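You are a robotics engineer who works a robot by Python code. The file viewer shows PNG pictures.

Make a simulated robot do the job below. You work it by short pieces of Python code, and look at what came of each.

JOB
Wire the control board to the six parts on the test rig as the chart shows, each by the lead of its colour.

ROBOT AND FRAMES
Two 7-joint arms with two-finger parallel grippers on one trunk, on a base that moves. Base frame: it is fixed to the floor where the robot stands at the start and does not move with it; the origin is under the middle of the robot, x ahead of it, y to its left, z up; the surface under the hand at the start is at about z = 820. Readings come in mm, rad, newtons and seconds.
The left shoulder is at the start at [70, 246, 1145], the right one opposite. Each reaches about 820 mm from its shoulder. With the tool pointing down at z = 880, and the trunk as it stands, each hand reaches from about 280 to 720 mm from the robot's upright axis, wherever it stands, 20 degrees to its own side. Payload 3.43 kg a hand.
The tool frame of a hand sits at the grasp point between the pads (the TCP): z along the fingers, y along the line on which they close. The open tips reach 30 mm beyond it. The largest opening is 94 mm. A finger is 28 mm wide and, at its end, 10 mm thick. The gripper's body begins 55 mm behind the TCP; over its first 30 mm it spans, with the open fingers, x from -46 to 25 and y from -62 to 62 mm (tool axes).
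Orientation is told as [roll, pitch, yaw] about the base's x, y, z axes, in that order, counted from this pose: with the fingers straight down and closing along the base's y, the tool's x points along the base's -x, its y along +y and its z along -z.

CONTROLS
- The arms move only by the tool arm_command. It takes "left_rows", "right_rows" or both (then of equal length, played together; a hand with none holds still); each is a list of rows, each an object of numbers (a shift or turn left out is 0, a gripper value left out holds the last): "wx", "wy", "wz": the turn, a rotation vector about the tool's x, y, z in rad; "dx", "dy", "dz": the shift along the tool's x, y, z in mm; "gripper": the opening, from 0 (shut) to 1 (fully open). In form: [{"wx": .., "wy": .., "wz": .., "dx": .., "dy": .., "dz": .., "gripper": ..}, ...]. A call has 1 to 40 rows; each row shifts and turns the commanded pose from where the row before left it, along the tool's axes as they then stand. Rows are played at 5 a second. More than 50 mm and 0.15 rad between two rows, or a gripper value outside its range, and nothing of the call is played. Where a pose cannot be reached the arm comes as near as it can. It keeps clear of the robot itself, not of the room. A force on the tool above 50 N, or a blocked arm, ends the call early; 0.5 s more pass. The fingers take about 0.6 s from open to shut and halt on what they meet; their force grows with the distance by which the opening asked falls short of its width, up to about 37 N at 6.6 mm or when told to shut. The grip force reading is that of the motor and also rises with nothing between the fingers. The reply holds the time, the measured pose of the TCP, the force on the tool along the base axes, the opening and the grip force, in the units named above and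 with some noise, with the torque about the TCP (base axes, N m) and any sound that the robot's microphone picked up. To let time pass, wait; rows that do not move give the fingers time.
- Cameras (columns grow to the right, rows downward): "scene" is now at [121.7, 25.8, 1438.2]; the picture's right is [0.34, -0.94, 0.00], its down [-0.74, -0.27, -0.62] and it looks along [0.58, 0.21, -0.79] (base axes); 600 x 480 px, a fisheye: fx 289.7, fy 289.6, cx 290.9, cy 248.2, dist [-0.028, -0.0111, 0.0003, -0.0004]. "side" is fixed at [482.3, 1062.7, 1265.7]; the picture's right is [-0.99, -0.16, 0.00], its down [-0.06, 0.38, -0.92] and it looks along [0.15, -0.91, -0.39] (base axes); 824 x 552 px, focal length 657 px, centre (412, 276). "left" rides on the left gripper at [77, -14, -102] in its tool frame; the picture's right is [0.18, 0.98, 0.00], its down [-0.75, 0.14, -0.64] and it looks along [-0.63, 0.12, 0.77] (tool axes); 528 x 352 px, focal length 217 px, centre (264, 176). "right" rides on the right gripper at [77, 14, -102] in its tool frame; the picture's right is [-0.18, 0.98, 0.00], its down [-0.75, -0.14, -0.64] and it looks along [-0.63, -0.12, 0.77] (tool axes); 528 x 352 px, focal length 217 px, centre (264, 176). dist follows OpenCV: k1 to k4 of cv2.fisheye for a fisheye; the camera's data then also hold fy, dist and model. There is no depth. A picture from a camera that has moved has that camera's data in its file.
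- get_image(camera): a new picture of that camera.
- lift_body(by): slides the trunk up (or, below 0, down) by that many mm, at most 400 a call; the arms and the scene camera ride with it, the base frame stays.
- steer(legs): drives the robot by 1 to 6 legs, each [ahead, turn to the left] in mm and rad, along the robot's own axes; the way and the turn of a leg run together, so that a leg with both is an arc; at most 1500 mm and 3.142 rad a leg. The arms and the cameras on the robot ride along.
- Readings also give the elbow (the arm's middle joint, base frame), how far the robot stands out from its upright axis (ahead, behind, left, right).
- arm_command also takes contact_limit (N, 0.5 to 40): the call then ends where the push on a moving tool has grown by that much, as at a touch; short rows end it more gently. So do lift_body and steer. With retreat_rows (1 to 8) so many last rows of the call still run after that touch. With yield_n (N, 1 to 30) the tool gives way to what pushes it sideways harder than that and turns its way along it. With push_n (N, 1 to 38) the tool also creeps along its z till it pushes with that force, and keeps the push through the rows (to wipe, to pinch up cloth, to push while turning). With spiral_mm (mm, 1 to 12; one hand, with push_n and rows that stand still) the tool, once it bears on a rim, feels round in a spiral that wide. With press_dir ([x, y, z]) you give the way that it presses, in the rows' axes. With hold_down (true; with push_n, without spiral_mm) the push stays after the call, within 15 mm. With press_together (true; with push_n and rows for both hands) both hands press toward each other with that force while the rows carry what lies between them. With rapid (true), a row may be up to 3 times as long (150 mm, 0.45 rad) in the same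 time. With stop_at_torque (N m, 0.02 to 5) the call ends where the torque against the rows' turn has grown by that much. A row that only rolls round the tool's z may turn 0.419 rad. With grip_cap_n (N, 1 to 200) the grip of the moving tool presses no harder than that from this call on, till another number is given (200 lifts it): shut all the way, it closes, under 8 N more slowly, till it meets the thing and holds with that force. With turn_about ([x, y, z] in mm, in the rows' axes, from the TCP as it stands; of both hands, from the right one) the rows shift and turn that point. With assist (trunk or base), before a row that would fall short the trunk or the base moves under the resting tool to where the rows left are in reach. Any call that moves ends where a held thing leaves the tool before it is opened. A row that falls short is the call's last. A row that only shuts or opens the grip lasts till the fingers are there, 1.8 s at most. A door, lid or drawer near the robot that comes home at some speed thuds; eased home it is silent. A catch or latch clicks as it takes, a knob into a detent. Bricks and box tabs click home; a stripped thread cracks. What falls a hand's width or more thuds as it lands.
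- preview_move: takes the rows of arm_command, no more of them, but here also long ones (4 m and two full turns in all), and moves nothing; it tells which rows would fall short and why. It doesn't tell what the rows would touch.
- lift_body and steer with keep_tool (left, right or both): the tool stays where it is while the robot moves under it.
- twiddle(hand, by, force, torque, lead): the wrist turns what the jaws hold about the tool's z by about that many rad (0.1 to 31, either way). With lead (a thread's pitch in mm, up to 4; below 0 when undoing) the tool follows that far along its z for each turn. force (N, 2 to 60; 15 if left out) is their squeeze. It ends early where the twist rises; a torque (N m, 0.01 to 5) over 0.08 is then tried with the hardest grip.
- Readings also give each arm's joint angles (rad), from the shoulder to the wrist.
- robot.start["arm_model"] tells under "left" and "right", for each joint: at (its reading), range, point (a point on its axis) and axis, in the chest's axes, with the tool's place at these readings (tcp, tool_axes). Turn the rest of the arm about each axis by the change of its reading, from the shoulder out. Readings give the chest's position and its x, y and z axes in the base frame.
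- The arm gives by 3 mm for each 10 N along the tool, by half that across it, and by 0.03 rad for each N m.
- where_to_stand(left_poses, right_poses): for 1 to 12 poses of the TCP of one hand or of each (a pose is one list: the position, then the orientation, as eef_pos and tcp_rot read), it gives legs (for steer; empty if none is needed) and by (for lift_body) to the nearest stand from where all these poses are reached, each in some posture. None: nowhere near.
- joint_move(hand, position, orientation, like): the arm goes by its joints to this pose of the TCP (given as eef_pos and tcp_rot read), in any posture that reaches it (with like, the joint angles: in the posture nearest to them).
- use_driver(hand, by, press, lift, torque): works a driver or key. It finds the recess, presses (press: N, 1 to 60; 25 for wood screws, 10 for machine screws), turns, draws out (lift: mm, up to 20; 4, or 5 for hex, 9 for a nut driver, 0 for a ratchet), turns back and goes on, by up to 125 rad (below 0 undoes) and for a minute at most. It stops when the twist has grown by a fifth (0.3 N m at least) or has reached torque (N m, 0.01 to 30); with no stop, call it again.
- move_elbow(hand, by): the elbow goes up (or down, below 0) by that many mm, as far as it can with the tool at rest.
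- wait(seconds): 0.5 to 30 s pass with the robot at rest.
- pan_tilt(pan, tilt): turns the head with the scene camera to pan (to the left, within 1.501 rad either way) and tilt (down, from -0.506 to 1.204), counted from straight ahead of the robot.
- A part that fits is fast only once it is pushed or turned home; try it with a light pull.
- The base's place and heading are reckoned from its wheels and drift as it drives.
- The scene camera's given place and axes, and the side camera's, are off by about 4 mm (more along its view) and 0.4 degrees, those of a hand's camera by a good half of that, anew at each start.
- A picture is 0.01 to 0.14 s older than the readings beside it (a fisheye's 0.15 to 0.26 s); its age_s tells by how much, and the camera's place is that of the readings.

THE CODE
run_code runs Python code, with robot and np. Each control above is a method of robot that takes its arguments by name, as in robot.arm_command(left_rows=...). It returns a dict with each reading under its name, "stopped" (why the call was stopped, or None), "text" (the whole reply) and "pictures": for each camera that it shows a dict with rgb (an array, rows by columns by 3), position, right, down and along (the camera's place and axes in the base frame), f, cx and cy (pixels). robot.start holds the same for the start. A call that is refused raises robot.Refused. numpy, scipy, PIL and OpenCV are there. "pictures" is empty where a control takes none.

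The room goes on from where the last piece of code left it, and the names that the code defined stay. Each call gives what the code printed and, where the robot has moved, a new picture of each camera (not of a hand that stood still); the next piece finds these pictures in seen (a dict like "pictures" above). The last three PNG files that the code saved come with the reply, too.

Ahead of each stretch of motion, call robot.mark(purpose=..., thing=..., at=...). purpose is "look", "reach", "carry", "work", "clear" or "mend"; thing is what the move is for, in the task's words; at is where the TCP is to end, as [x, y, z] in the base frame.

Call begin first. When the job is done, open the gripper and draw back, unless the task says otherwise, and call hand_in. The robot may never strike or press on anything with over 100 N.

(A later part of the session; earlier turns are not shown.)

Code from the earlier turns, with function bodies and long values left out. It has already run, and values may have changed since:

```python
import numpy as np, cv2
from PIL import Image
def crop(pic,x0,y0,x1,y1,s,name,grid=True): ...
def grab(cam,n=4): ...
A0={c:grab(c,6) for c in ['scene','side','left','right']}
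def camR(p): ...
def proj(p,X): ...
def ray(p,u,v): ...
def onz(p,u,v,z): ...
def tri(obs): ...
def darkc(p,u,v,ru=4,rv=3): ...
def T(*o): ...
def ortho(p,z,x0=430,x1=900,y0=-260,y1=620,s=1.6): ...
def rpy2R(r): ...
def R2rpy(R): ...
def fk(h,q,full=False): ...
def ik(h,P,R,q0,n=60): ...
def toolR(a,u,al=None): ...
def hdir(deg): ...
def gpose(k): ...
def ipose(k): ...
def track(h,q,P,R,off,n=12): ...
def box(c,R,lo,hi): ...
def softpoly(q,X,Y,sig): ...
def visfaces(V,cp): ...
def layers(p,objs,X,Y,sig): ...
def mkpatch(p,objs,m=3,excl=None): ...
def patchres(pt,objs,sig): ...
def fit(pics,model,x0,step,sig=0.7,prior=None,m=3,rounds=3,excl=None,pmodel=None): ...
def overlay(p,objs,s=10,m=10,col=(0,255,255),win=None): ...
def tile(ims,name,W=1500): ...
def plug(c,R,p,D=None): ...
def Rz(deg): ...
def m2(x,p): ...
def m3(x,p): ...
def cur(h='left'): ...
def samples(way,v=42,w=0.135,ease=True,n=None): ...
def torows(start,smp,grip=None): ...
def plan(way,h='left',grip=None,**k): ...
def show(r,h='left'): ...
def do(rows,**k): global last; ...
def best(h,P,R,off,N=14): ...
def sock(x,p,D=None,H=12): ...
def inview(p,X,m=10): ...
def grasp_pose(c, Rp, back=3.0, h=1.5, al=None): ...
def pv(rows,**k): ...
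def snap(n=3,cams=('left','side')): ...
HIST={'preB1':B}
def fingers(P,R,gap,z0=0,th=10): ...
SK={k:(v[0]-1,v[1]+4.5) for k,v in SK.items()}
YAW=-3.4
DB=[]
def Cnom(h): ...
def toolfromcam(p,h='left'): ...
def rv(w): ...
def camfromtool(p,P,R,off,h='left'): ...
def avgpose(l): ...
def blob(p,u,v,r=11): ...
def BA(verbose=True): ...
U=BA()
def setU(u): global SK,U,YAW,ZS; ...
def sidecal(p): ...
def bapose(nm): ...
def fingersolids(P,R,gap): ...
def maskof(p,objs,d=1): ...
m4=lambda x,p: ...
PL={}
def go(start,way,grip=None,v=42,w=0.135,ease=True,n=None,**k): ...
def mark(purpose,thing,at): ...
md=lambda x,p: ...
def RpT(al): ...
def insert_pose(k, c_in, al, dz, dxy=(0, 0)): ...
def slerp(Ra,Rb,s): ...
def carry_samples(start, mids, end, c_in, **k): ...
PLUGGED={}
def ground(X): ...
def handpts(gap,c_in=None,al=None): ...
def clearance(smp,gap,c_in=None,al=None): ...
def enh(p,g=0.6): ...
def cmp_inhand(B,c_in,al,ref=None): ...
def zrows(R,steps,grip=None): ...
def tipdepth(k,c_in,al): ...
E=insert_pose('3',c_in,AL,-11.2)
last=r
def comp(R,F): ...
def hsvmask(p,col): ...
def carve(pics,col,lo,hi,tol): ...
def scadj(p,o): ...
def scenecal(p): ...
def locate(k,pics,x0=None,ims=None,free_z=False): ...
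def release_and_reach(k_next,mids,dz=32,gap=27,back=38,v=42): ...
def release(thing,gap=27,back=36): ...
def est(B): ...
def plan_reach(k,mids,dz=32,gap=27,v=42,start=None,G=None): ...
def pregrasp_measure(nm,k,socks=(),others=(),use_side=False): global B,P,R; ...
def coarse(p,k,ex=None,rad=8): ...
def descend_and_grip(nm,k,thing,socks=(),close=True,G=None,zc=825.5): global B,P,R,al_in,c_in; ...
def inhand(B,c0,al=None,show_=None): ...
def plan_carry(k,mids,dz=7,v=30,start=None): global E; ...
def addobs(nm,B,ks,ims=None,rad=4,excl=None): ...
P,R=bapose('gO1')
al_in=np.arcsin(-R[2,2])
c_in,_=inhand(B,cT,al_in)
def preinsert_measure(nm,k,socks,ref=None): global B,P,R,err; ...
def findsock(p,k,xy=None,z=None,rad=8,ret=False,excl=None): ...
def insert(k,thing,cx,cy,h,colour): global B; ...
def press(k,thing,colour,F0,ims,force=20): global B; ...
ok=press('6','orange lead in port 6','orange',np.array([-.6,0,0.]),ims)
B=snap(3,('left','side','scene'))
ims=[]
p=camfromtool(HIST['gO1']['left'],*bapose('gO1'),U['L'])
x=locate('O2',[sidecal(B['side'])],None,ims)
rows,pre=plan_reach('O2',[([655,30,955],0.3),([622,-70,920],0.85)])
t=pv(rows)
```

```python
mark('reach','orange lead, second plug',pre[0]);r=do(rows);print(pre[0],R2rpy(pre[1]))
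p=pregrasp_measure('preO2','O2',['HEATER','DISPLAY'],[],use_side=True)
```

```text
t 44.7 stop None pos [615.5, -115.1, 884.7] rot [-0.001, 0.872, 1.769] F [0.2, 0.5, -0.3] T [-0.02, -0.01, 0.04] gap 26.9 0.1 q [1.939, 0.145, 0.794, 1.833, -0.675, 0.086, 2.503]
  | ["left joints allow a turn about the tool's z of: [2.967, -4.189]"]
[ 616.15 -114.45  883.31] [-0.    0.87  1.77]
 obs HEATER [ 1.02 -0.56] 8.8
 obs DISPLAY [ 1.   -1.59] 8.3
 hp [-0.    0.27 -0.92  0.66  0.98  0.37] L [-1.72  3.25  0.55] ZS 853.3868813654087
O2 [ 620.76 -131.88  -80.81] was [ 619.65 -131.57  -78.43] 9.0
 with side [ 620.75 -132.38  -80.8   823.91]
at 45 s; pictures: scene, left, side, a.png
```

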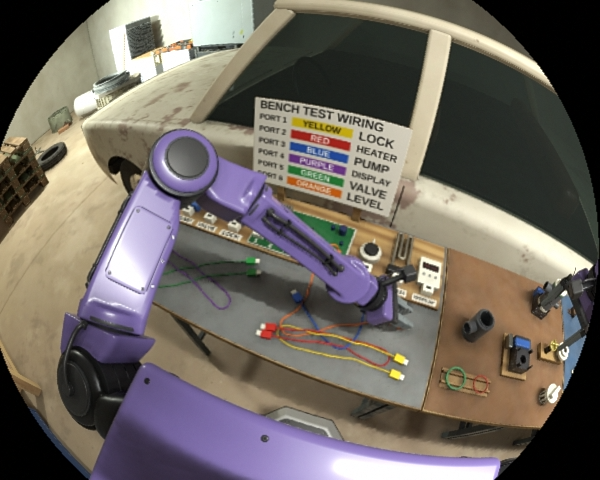

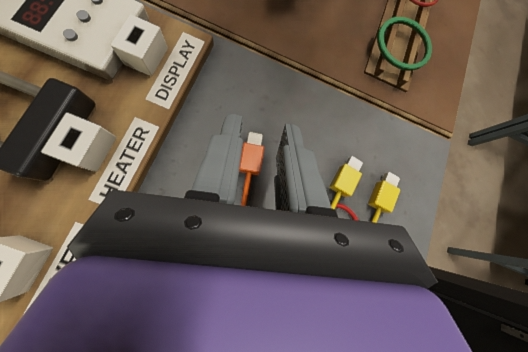

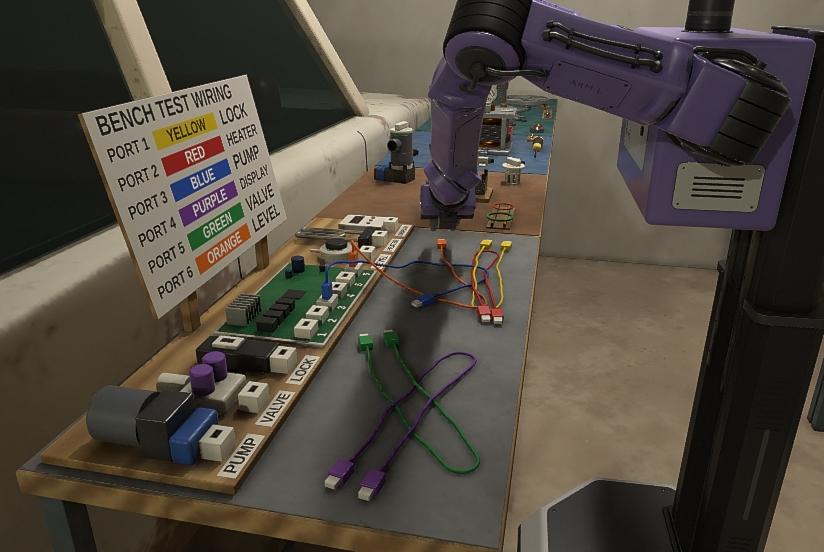

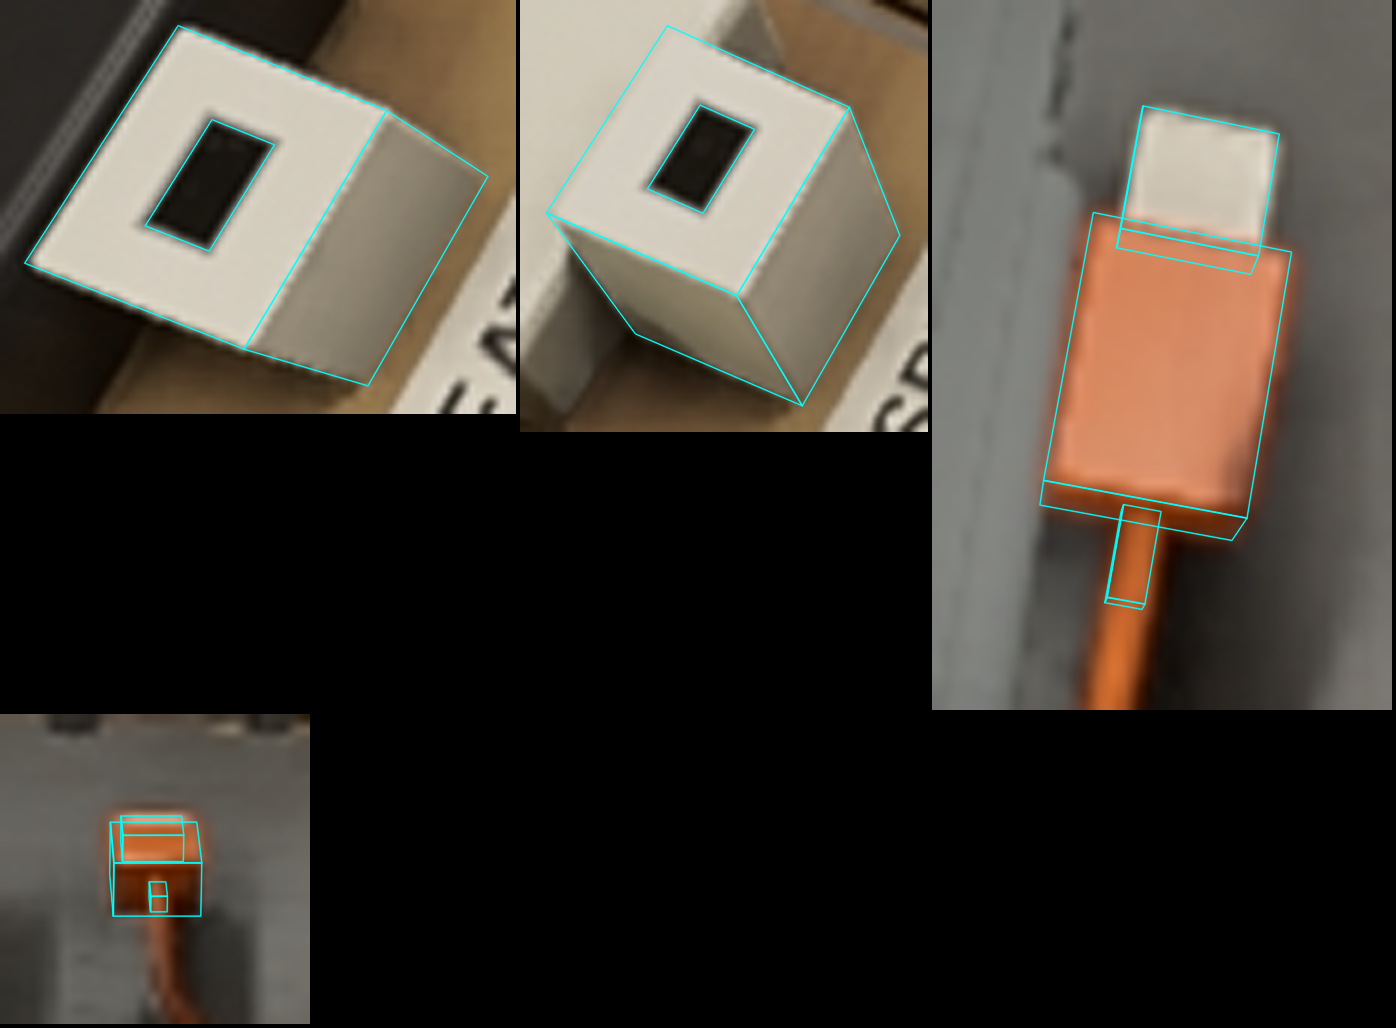

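```python
descend_and_grip('O2','O2','orange lead, second plug',['HEATER','DISPLAY'])
rows=plan_carry('LEVEL',[([670,-90,880],0.6),([725,-28,892],0.95)],start=(P,R))
```

```text
t 46.6 stop None pos [617.3, -114.3, 851.6] rot [-0.001, 0.87, 1.731] F [0.4, 0.0, 0.0] T [-0.02, 0.0, 0.02] gap 26.9 0.1 q [1.806, 0.173, 0.826, 1.759, -0.726, 0.037, 2.438]
  | ["left joints allow a turn about the tool's z of: [4.538, -4.189]"]
 aim [ 617.97 -114.62  851.31] [0.   0.87 1.73]
 skip HEATER
 skip DISPLAY
Traceback (most recent call last):
  File "code45", line 2, in <module>
    descend_and_grip('O2','O2','orange lead, second plug',['HEATER','DISPLAY'])
    ~~~~~~~~~~~~~~~~^^^^^^^^^^^^^^^^^^^^^^^^^^^^^^^^^^^^^^^^^^^^^^^^^^^^^^^^^^^
  File "code38", line 8, in descend_and_grip
    if len(socks):addobs('g'+nm,B,socks);setU(BA(False));P,R=bapose('g'+nm)
                                                             ~~~~~~^^^^^^^^
  File "code21", line 10, in bapose
    e=U['hp'][U['hv'].index(nm)];P,R=TP[nm];return P+e[:3],rv(e[3:])@R
              ~~~~~~~~~~~~~^^^^
ValueError: 'gO2' is not in list
at 47 s; pictures: scene, left, side
```

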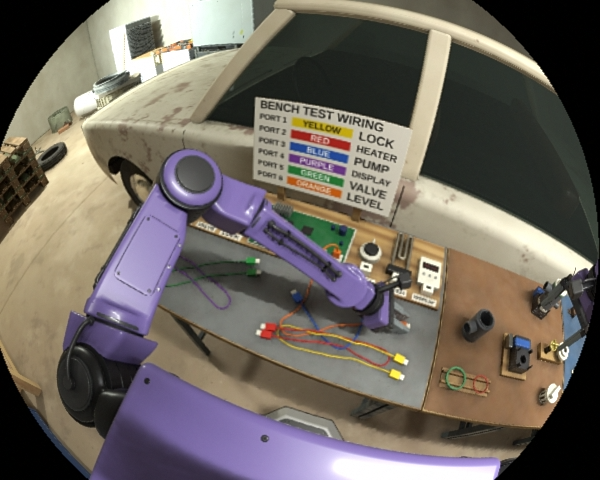

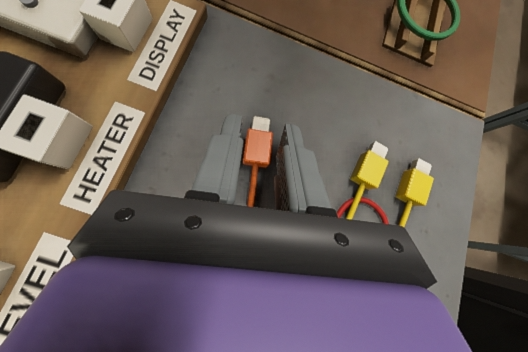

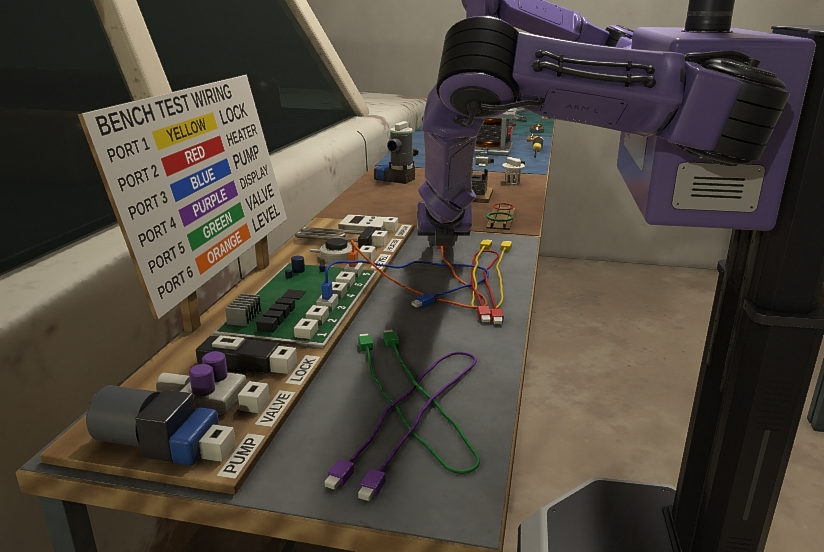

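```python
def check_and_grip(nm,k,socks=(),G=None,stopped=False,close=True,zc=825.5):
    global B,P,R,c_in,al_in
    B=snap();HIST['g'+nm]=B;ims=[]
    if len(socks):addobs('g'+nm,B,socks)
    if 'g'+nm in [d[0] for d in DB]:setU(BA(False));P,R=bapose('g'+nm)
    else:
        a=est(B);P=.5*(a[0]+G[0]) if G is not None and not stopped else a[0];R=a[1]
    p=camfromtool(B['left'],P,R,U['L']);mm=lambda x,p:plug(np.array([x[0],x[1],zc]),Rz(x[2]),p)
    x,sd,e=fit([p],mm,PL[k],[1,1,3],0.6);cT=R.T@(np.array([x[0],x[1],zc])-P);ims.append(overlay(p,mm(x,p),10,12))
    xz,_,_=fit([p],m4,list(x)+[zc],[1,1,3,1],0.6,rounds=2)
    low=P+R@[-14,0,30];print(' P',P,'plug',x,'z by size',round(xz[3],1),'in tool',cT,'corner z',round(low[2],2),'back',round((np.array([x[0],x[1],zc])-low)@hdir(x[2]),2))
    al_in=np.arcsin(-R[2,2])
    if close and not stopped and abs(cT[1])<3:
        r=do([{'gripper':0.}]);B=snap();HIST['c'+nm]=B;c_in,_=inhand(B,cT,al_in,show_=ims)
    tile(ims,'a.png')
def descend_and_grip(nm,k,thing,socks=(),close=True,G=None,zc=825.5):
    G=G or grasp_pose([*PL[k][:2],zc],Rz(PL[k][2]),back=3.5,h=1.3);mark('reach',thing,G[0])
    h=(P-G[0])[2]
    r=go((P,R),[(G[0]+[0,0,min(15,h*.5)],G[1]),G],v=12,contact_limit=5);print(' aim',G[0],R2rpy(G[1]))
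    check_and_grip(nm,k,socks,G,bool(r['stopped']),close,zc)
G=grasp_pose([*PL['O2'][:2],825.5],Rz(PL['O2'][2]),back=3.5,h=1.3)
check_and_grip('O2','O2',(),G)
rows=plan_carry('LEVEL',[([670,-90,880],0.6),([725,-28,892],0.95)],start=(P,R))
```

```text
P [ 617.93 -114.61  851.47] plug [ 621.   -131.93  -80.35] z by size 823.9 in tool [-8.55 -0.24 30.18] corner z 821.44 back 3.65
t 47.1 stop None pos [617.4, -114.2, 851.5] rot [0.0, 0.871, 1.73] F [0.0, 0.2, -0.6] T [0.02, 0.01, 0.01] gap 16.9 37.0 q [1.806, 0.173, 0.826, 1.759, -0.726, 0.037, 2.438]
  | ["left joints allow a turn about the tool's z of: [4.538, -4.189]"]
 inhand d [0.33] 12.4 c [-8.34  0.   30.43]
  fing [6, 15, 21, 27, 31, 34, 37, 40, 43, 46, 47, 48, 49, 50, 48, 44, 37, 29, 20]
  body [37, 48, 57, 65, 73, 80, 87, 94, 100, 107, 109, 109, 110, 111, 111, 112, 112, 107, 103]
  cam [144, 155, 163, 168, 171, 173, 172, 170, 167, 162, 155, 146, 136, 127, 117, 107, 96, 83, 76]
  plug [4, 13, 18, 21, 24, 26, 27, 28, 29, 30, 32, 34, 36, 38, 24, 26, 15, 10, 6]
19 every row is in reach [714.93  -8.   901.15]
at 47 s; pictures: scene, left, side, a.png
```

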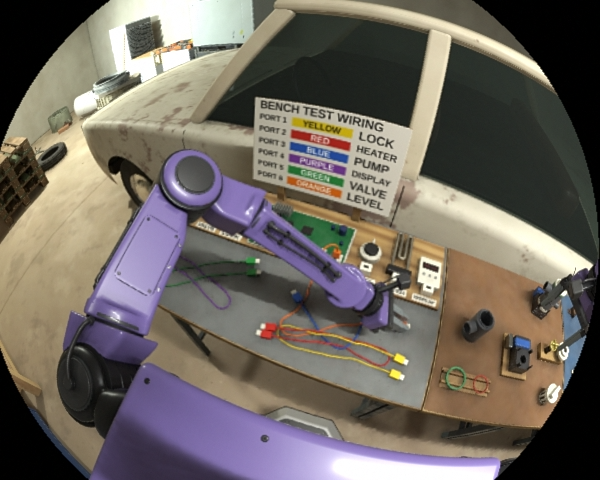

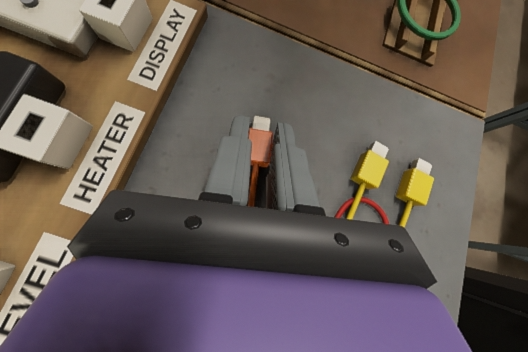

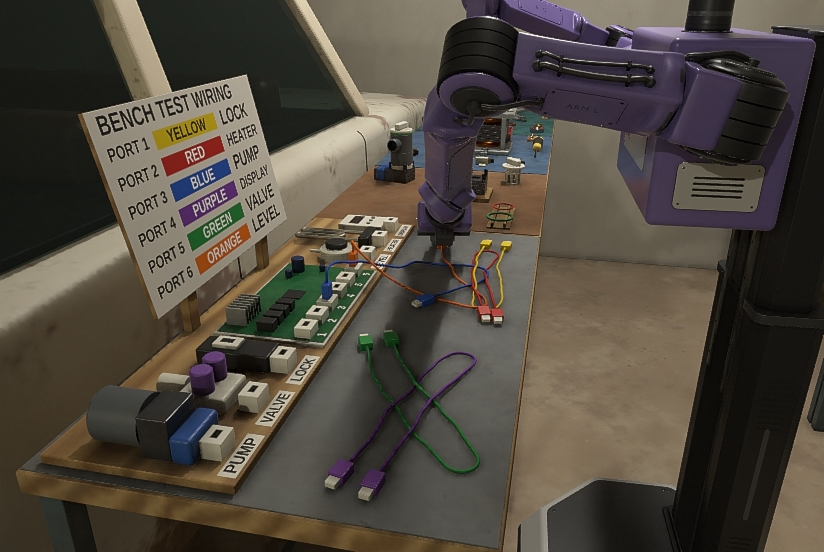

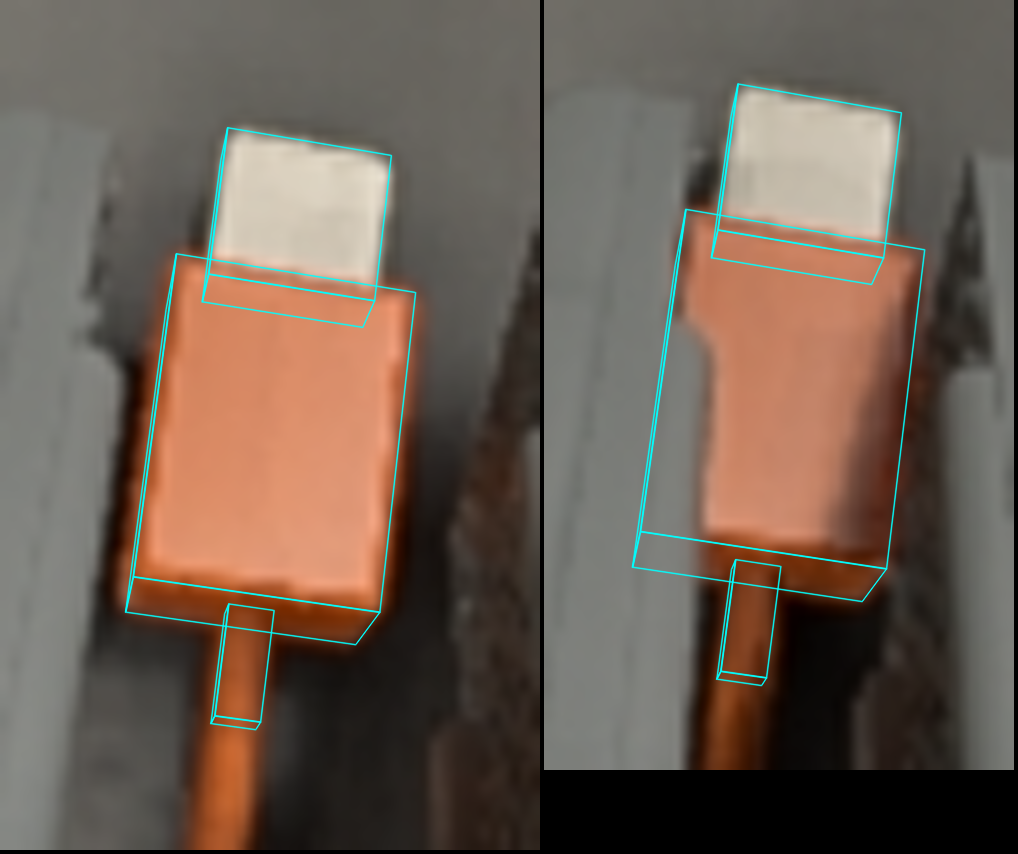

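```python
mark('carry','orange lead to LEVEL',E[0]);r=do(rows)
preinsert_measure('piO2','LEVEL',['5','LEVEL','HEATER','DISPLAY'])
```

```text
t 51.6 stop None pos [713.4, -7.6, 901.2] rot [-0.008, -0.701, -0.052] F [0.3, 0.0, 0.1] T [0.01, 0.02, -0.02] gap 16.9 37.0 q [2.269, -0.185, 0.607, 1.798, -1.742, -0.705, 2.313]
  | ["left joints allow a turn about the tool's z of: [1.047, -0.698]"]
 obs 5 [ 0.04 -0.41] 11.5
 obs LEVEL [ 0.45 -0.38] 14.2
 obs HEATER [ 0.32 -0.71] 10.9
 skip DISPLAY
 hp [ 0.02  0.3  -0.14  0.72 -0.    0.37] L [-1.69  3.24  0.61] ZS 853.37
 tip-hole [-0.71 -0.14  6.45] tilt deg [-0.02 -0.31] yaw err -0.19507408599534326
at 52 s; pictures: scene, left, side, a.png
```

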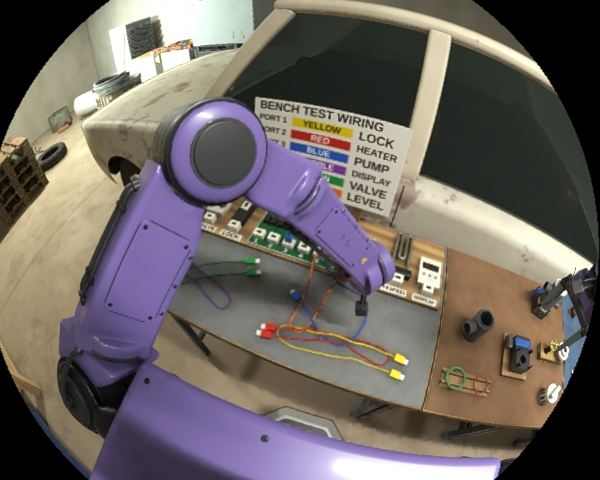

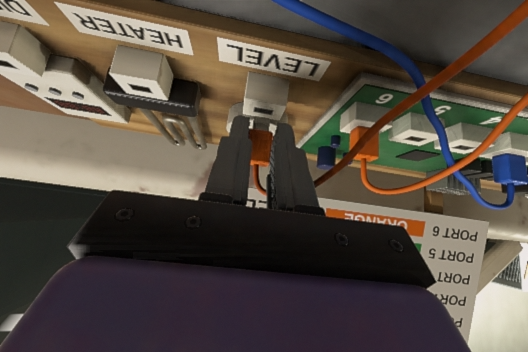

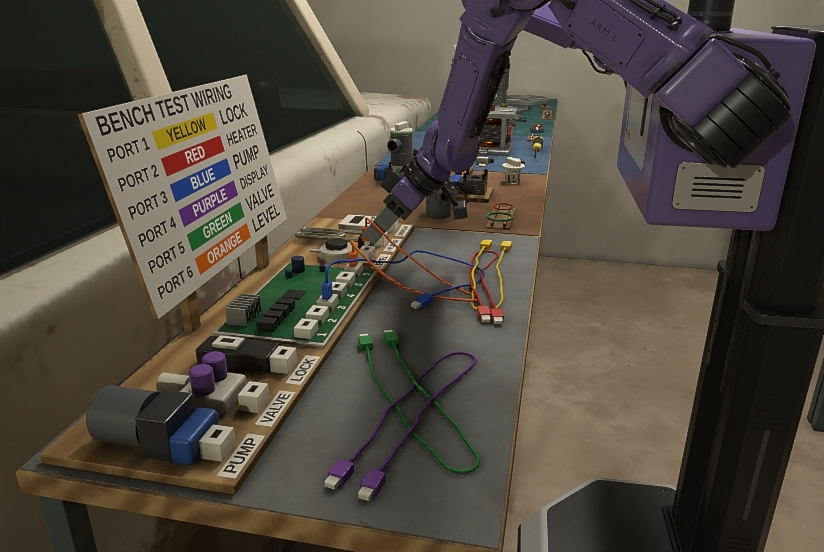

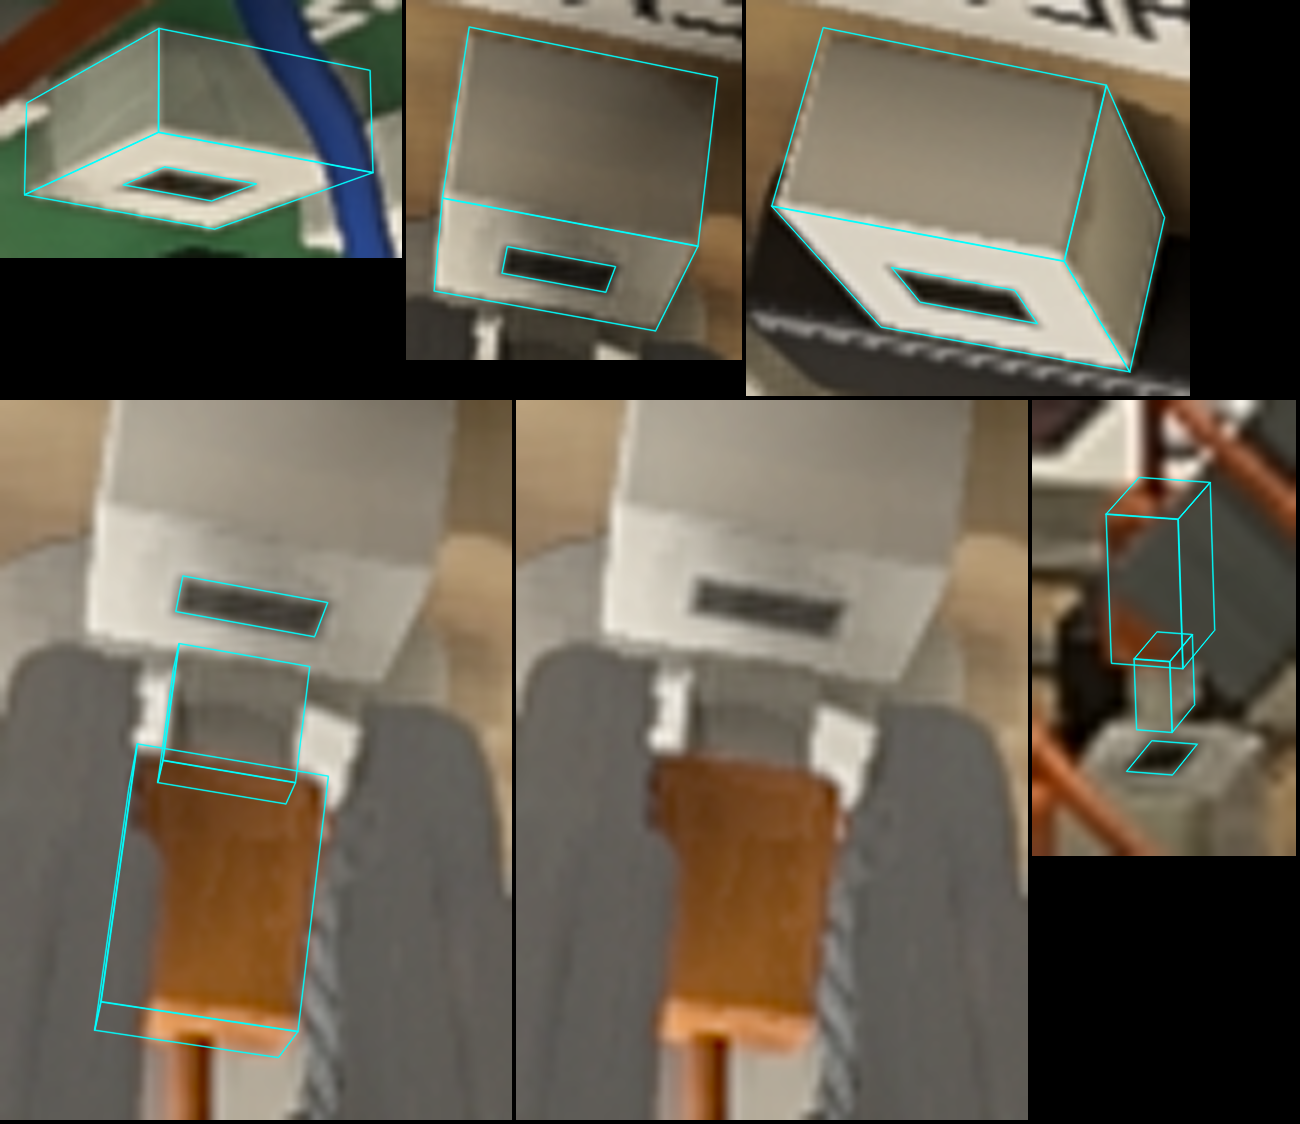

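```python
def insert(k,thing,cx,cy,h,colour):
    global B
    R=cur()[1];E=insert_pose(k,c_in,al_in,-11.2);F0=np.array(last['left_wrist_force']);z0=cur()[0][2]
    mark('carry',thing,E[0]);n=int(np.ceil((h+5.5-2.5)/2.8));st=[[cx,cy,-2.5]]+[[0,0,-(h+5.5-2.5)/n]]*n
    r=do(zrows(R,st),contact_limit=7);dep=(z0-cur()[0][2])-h;F=np.array(r['left_wrist_force'])-F0;print(' depth',round(dep,1),'dF',F)
    ims=[]
    if dep>2.4 and (not r['stopped'] or dep>3.5):
        ok=press(k,thing,colour,F0*.5,ims)
    else:
        B=snap();ims=cmp_inhand(B,c_in,al_in);ok=False
    tile(ims,'a.png',1600);return ok
def press(k,thing,colour,F0,ims,force=20,nrows=6):
    global B
    R=cur()[1];E=insert_pose(k,c_in,al_in,-11.2);d=R.T@np.array([0.10,-0.005,-1]);d/=np.linalg.norm(d)
    mark('work',thing+', press home',E[0]);r=do([{'dx':0.}]*nrows,push_n=force,press_dir=[float(a) for a in d]);print(' tip',tipdepth(k,c_in,al_in))
    B=snap();ims+=cmp_inhand(B,c_in,al_in)[1:]
    if 'snap' not in r['text']:return False
    F=np.array(r['left_wrist_force'])-F0;up=0.48*(F[2]+3);d=np.array([0.12*F[0]-0.10*up*.6,0.18*F[1],up])
    mark('work',thing+', light pull',E[0]);r=do(zrows(R,[d*.4,d*.35,d*.25,[0,0,0],[0,0,0]]),contact_limit=float(F[2]+5));print(' tip',tipdepth(k,c_in,al_in),'dF',np.array(r['left_wrist_force'])-F0)
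    B=snap();ims+=cmp_inhand(B,c_in,al_in)[1:];PLUGGED[k]=colour;return True
ok=insert('LEVEL','orange lead in LEVEL',0.9,0.0,err[2],'orange');print(ok)
```

```text
t 53.1 stop None pos [714.5, -6.7, 890.1] rot [-0.008, -0.701, -0.052] F [-2.2, -0.2, 3.3] T [-0.01, 0.04, 0.0] gap 16.9 37.1 q [2.224, -0.178, 0.607, 1.782, -1.78, -0.728, 2.337]
  | ["left joints allow a turn about the tool's z of: [1.047, -0.698]"]
 depth 4.6 dF [-2.5 -0.2  3.2]
t 54.6 stop None pos [713.5, -7.1, 882.8] rot [-0.005, -0.711, -0.052] F [-6.1, 2.3, 14.5] T [0.1, -0.17, 0.07] gap 16.9 36.6 q [2.199, -0.19, 0.599, 1.768, -1.81, -0.738, 2.372]
  | ["left joints allow a turn about the tool's z of: [0.873, -0.698]", 'heard: snap']
 tip [ -0.99   0.71 -11.03]
t 55.8 stop None pos [713.9, -7.0, 883.1] rot [-0.008, -0.699, -0.051] F [-1.6, -0.4, -3.1] T [0.04, 0.11, 0.01] gap 16.9 37.3 q [2.21, -0.185, 0.6, 1.775, -1.794, -0.73, 2.354]
  | ["left joints allow a turn about the tool's z of: [0.873, -0.698]"]
 tip [ -1.08   0.72 -11.04] dF [-1.75 -0.4  -3.15]
True
at 56 s; pictures: scene, left, side, a.png
```

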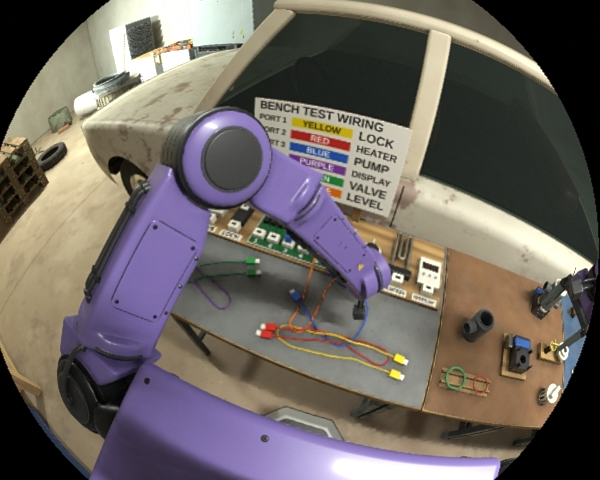

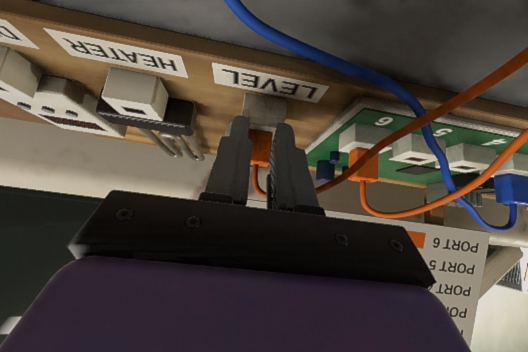

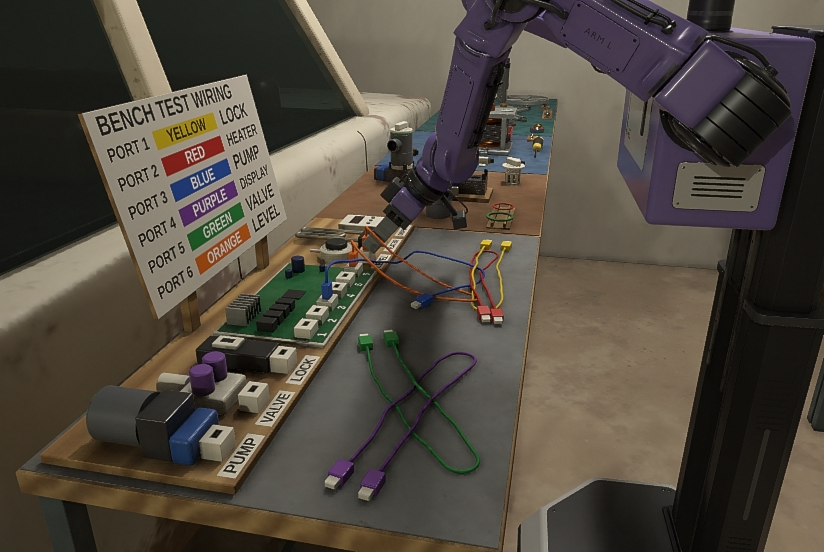

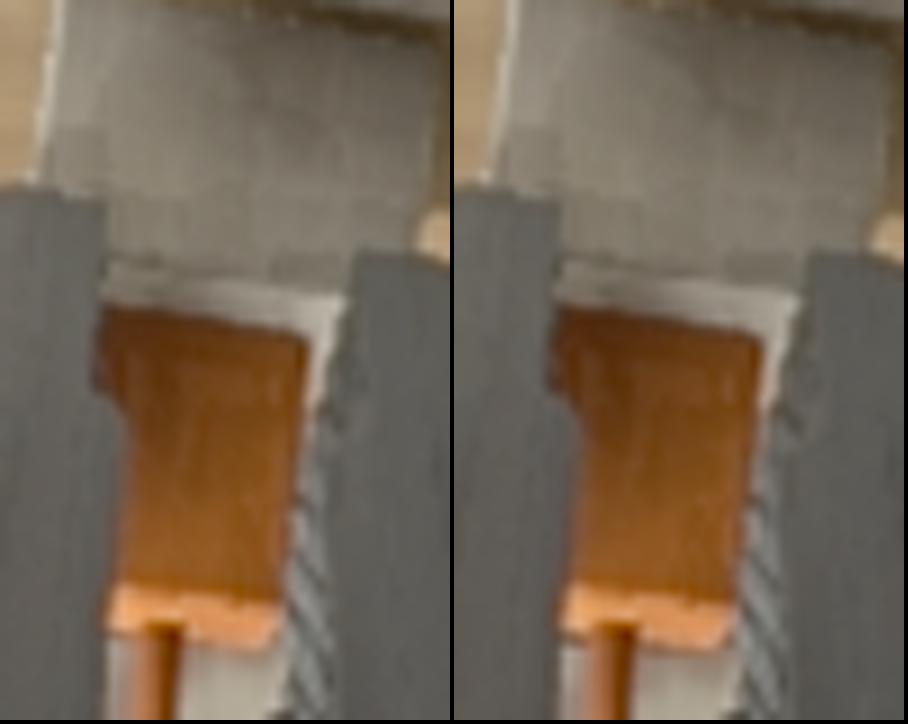

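```python
r=release('orange lead in LEVEL')
B=snap(5,('left','side','scene'));HIST['rO2']=B
crop(B['scene'],245,235,420,390,7,'a.png');crop(B['side'],310,220,530,335,6,'b.png')
```

```text
t 57.5 stop None pos [693.6, -5.3, 916.0] rot [-0.008, -0.699, -0.051] F [0.2, -0.6, -0.6] T [-0.02, -0.02, 0.02] gap 26.9 0.0 q [2.33, -0.155, 0.648, 1.888, -1.731, -0.744, 2.347]
  | ["left joints allow a turn about the tool's z of: [1.222, -0.698]"]
at 57 s; pictures: scene, left, side, a.png, b.png
```

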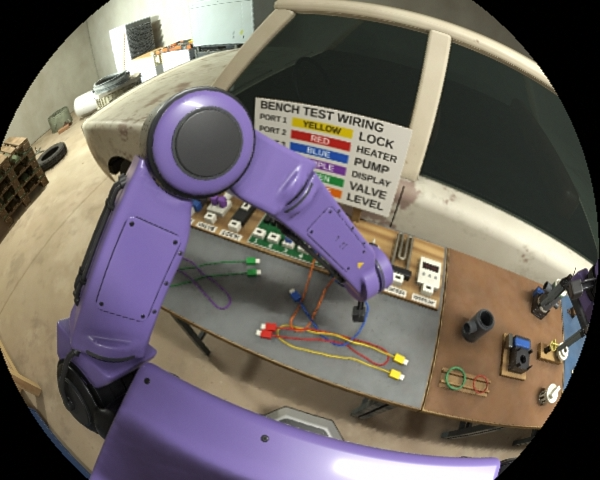

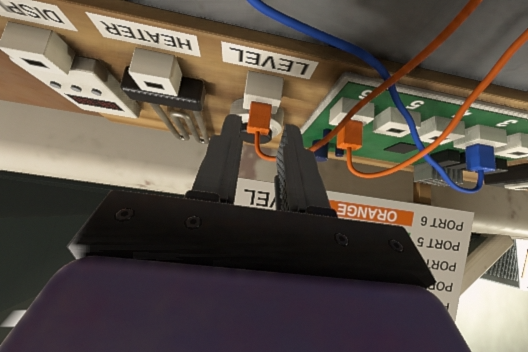

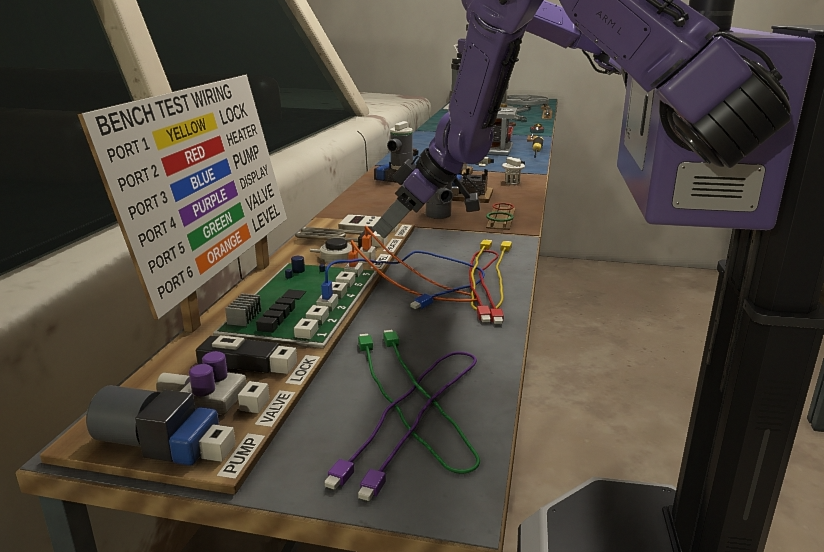

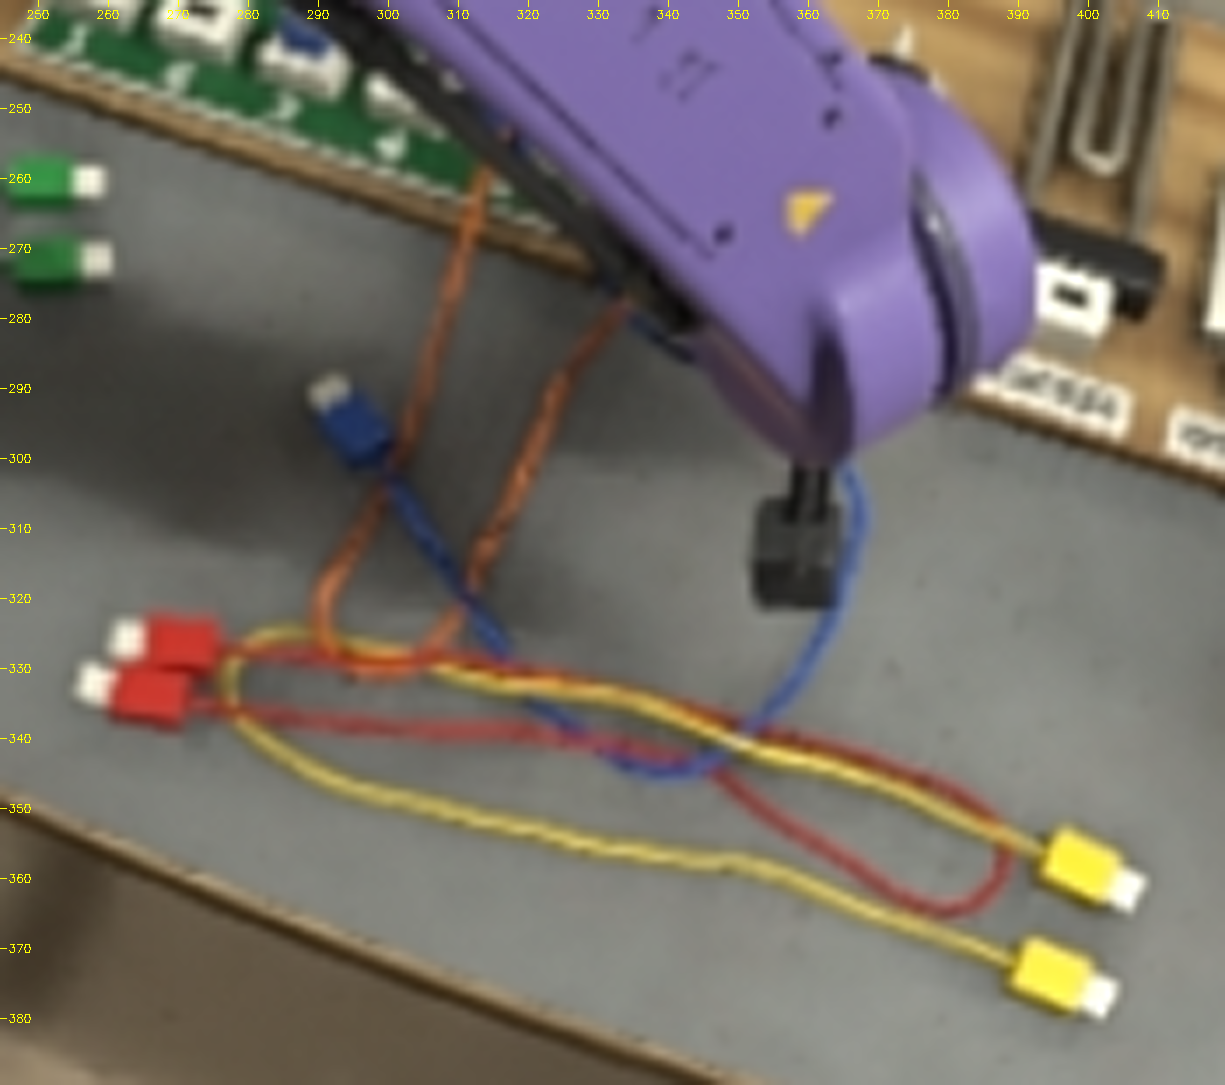

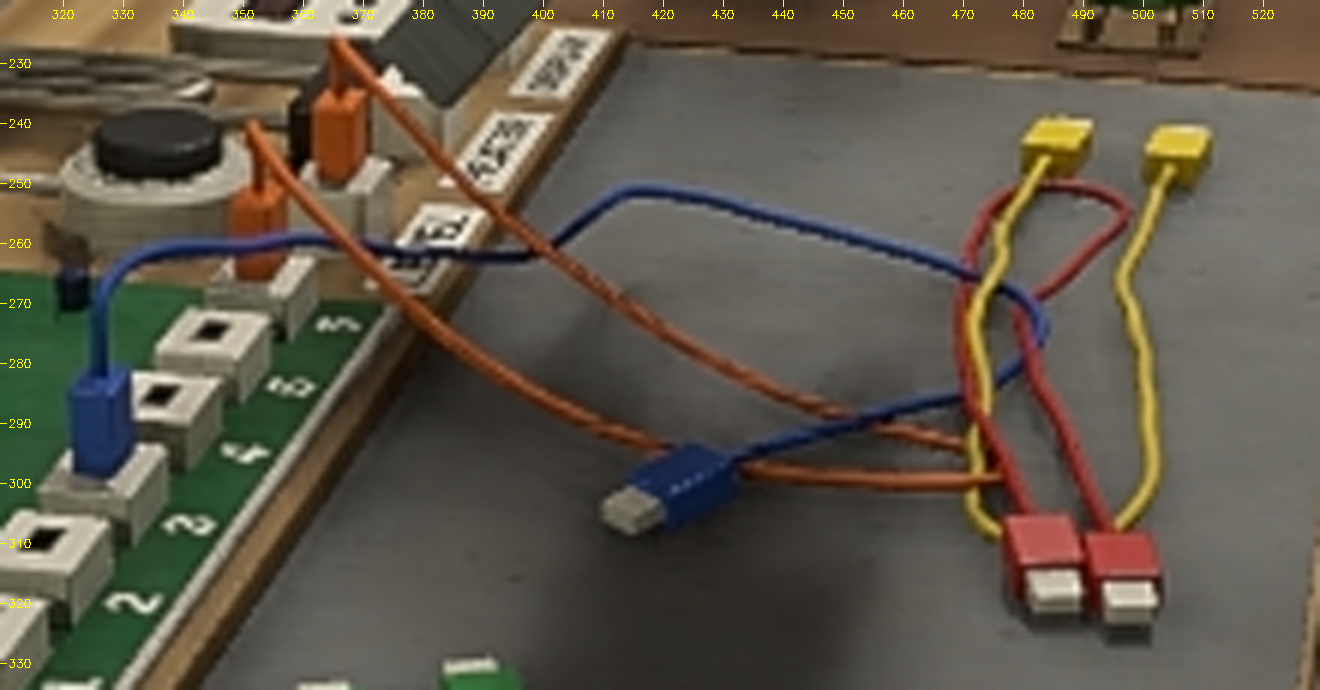

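```python
def pose6(x): return np.array([x[0],x[1],x[3]]),Rz(x[2])@rv([0,np.radians(x[4]),0])@rv([np.radians(x[5]),0,0])
def m6(x,p): return plug(*pose6(x),p)
def mm2(x,p):
    a,b=m6(x[:6],p),m6(x[6:],p)
    return a+b if np.linalg.norm(p['position'][:2]-x[:2])<np.linalg.norm(p['position'][:2]-x[6:8]) else b+a
ps=sidecal(B['side']);pl=camfromtool(HIST['preB1']['left'],*bapose('preB1'),U['L'])
x0=[*PL['R1'],825.5,0,0,*PL['R2'],825.5,0,0]
pr=lambda x:np.r_[(x[3]-825.5)/.7,x[4]/5,x[5]/5,(x[9]-825.5)/.7,x[10]/5,x[11]/5]
x,sd,e=fit([sidecal(A0['side']),pl],mm2,x0,[1,1,3,1,3,3]*2,0.6,prior=pr);print('earlier',x,e)
ims=[overlay(pl,mm2(x,pl),9,10),overlay(sidecal(A0['side']),mm2(x,ps),12,8)]
x2,sd,e=fit([ps],mm2,x,[1,1,3,1,3,3]*2,0.6,prior=lambda y:np.r_[pr(y),(y[1]-x[1])/2,(y[7]-x[7])/2]);print('now',x2,e)
ims.append(overlay(ps,mm2(x2,ps),12,8));tile(ims,'a.png')
PL['R1']=tuple(x2[:3]);PL['R2']=tuple(x2[6:9])
Image.fromarray(ortho(scenecal(B['scene']),824,470,680,40,220,5)).save('b.png')
```

```text
earlier [520.54 159.71 103.16 829.28   6.04   0.7  497.24 166.35  89.79 825.     1.1    1.86] 9.600713345279809
now [519.34 158.7  102.83 825.58  -3.63   2.07 497.21 165.95  92.22 825.63   2.44   8.51] 13.31833017020271
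at 57 s; pictures: a.png, b.png
```

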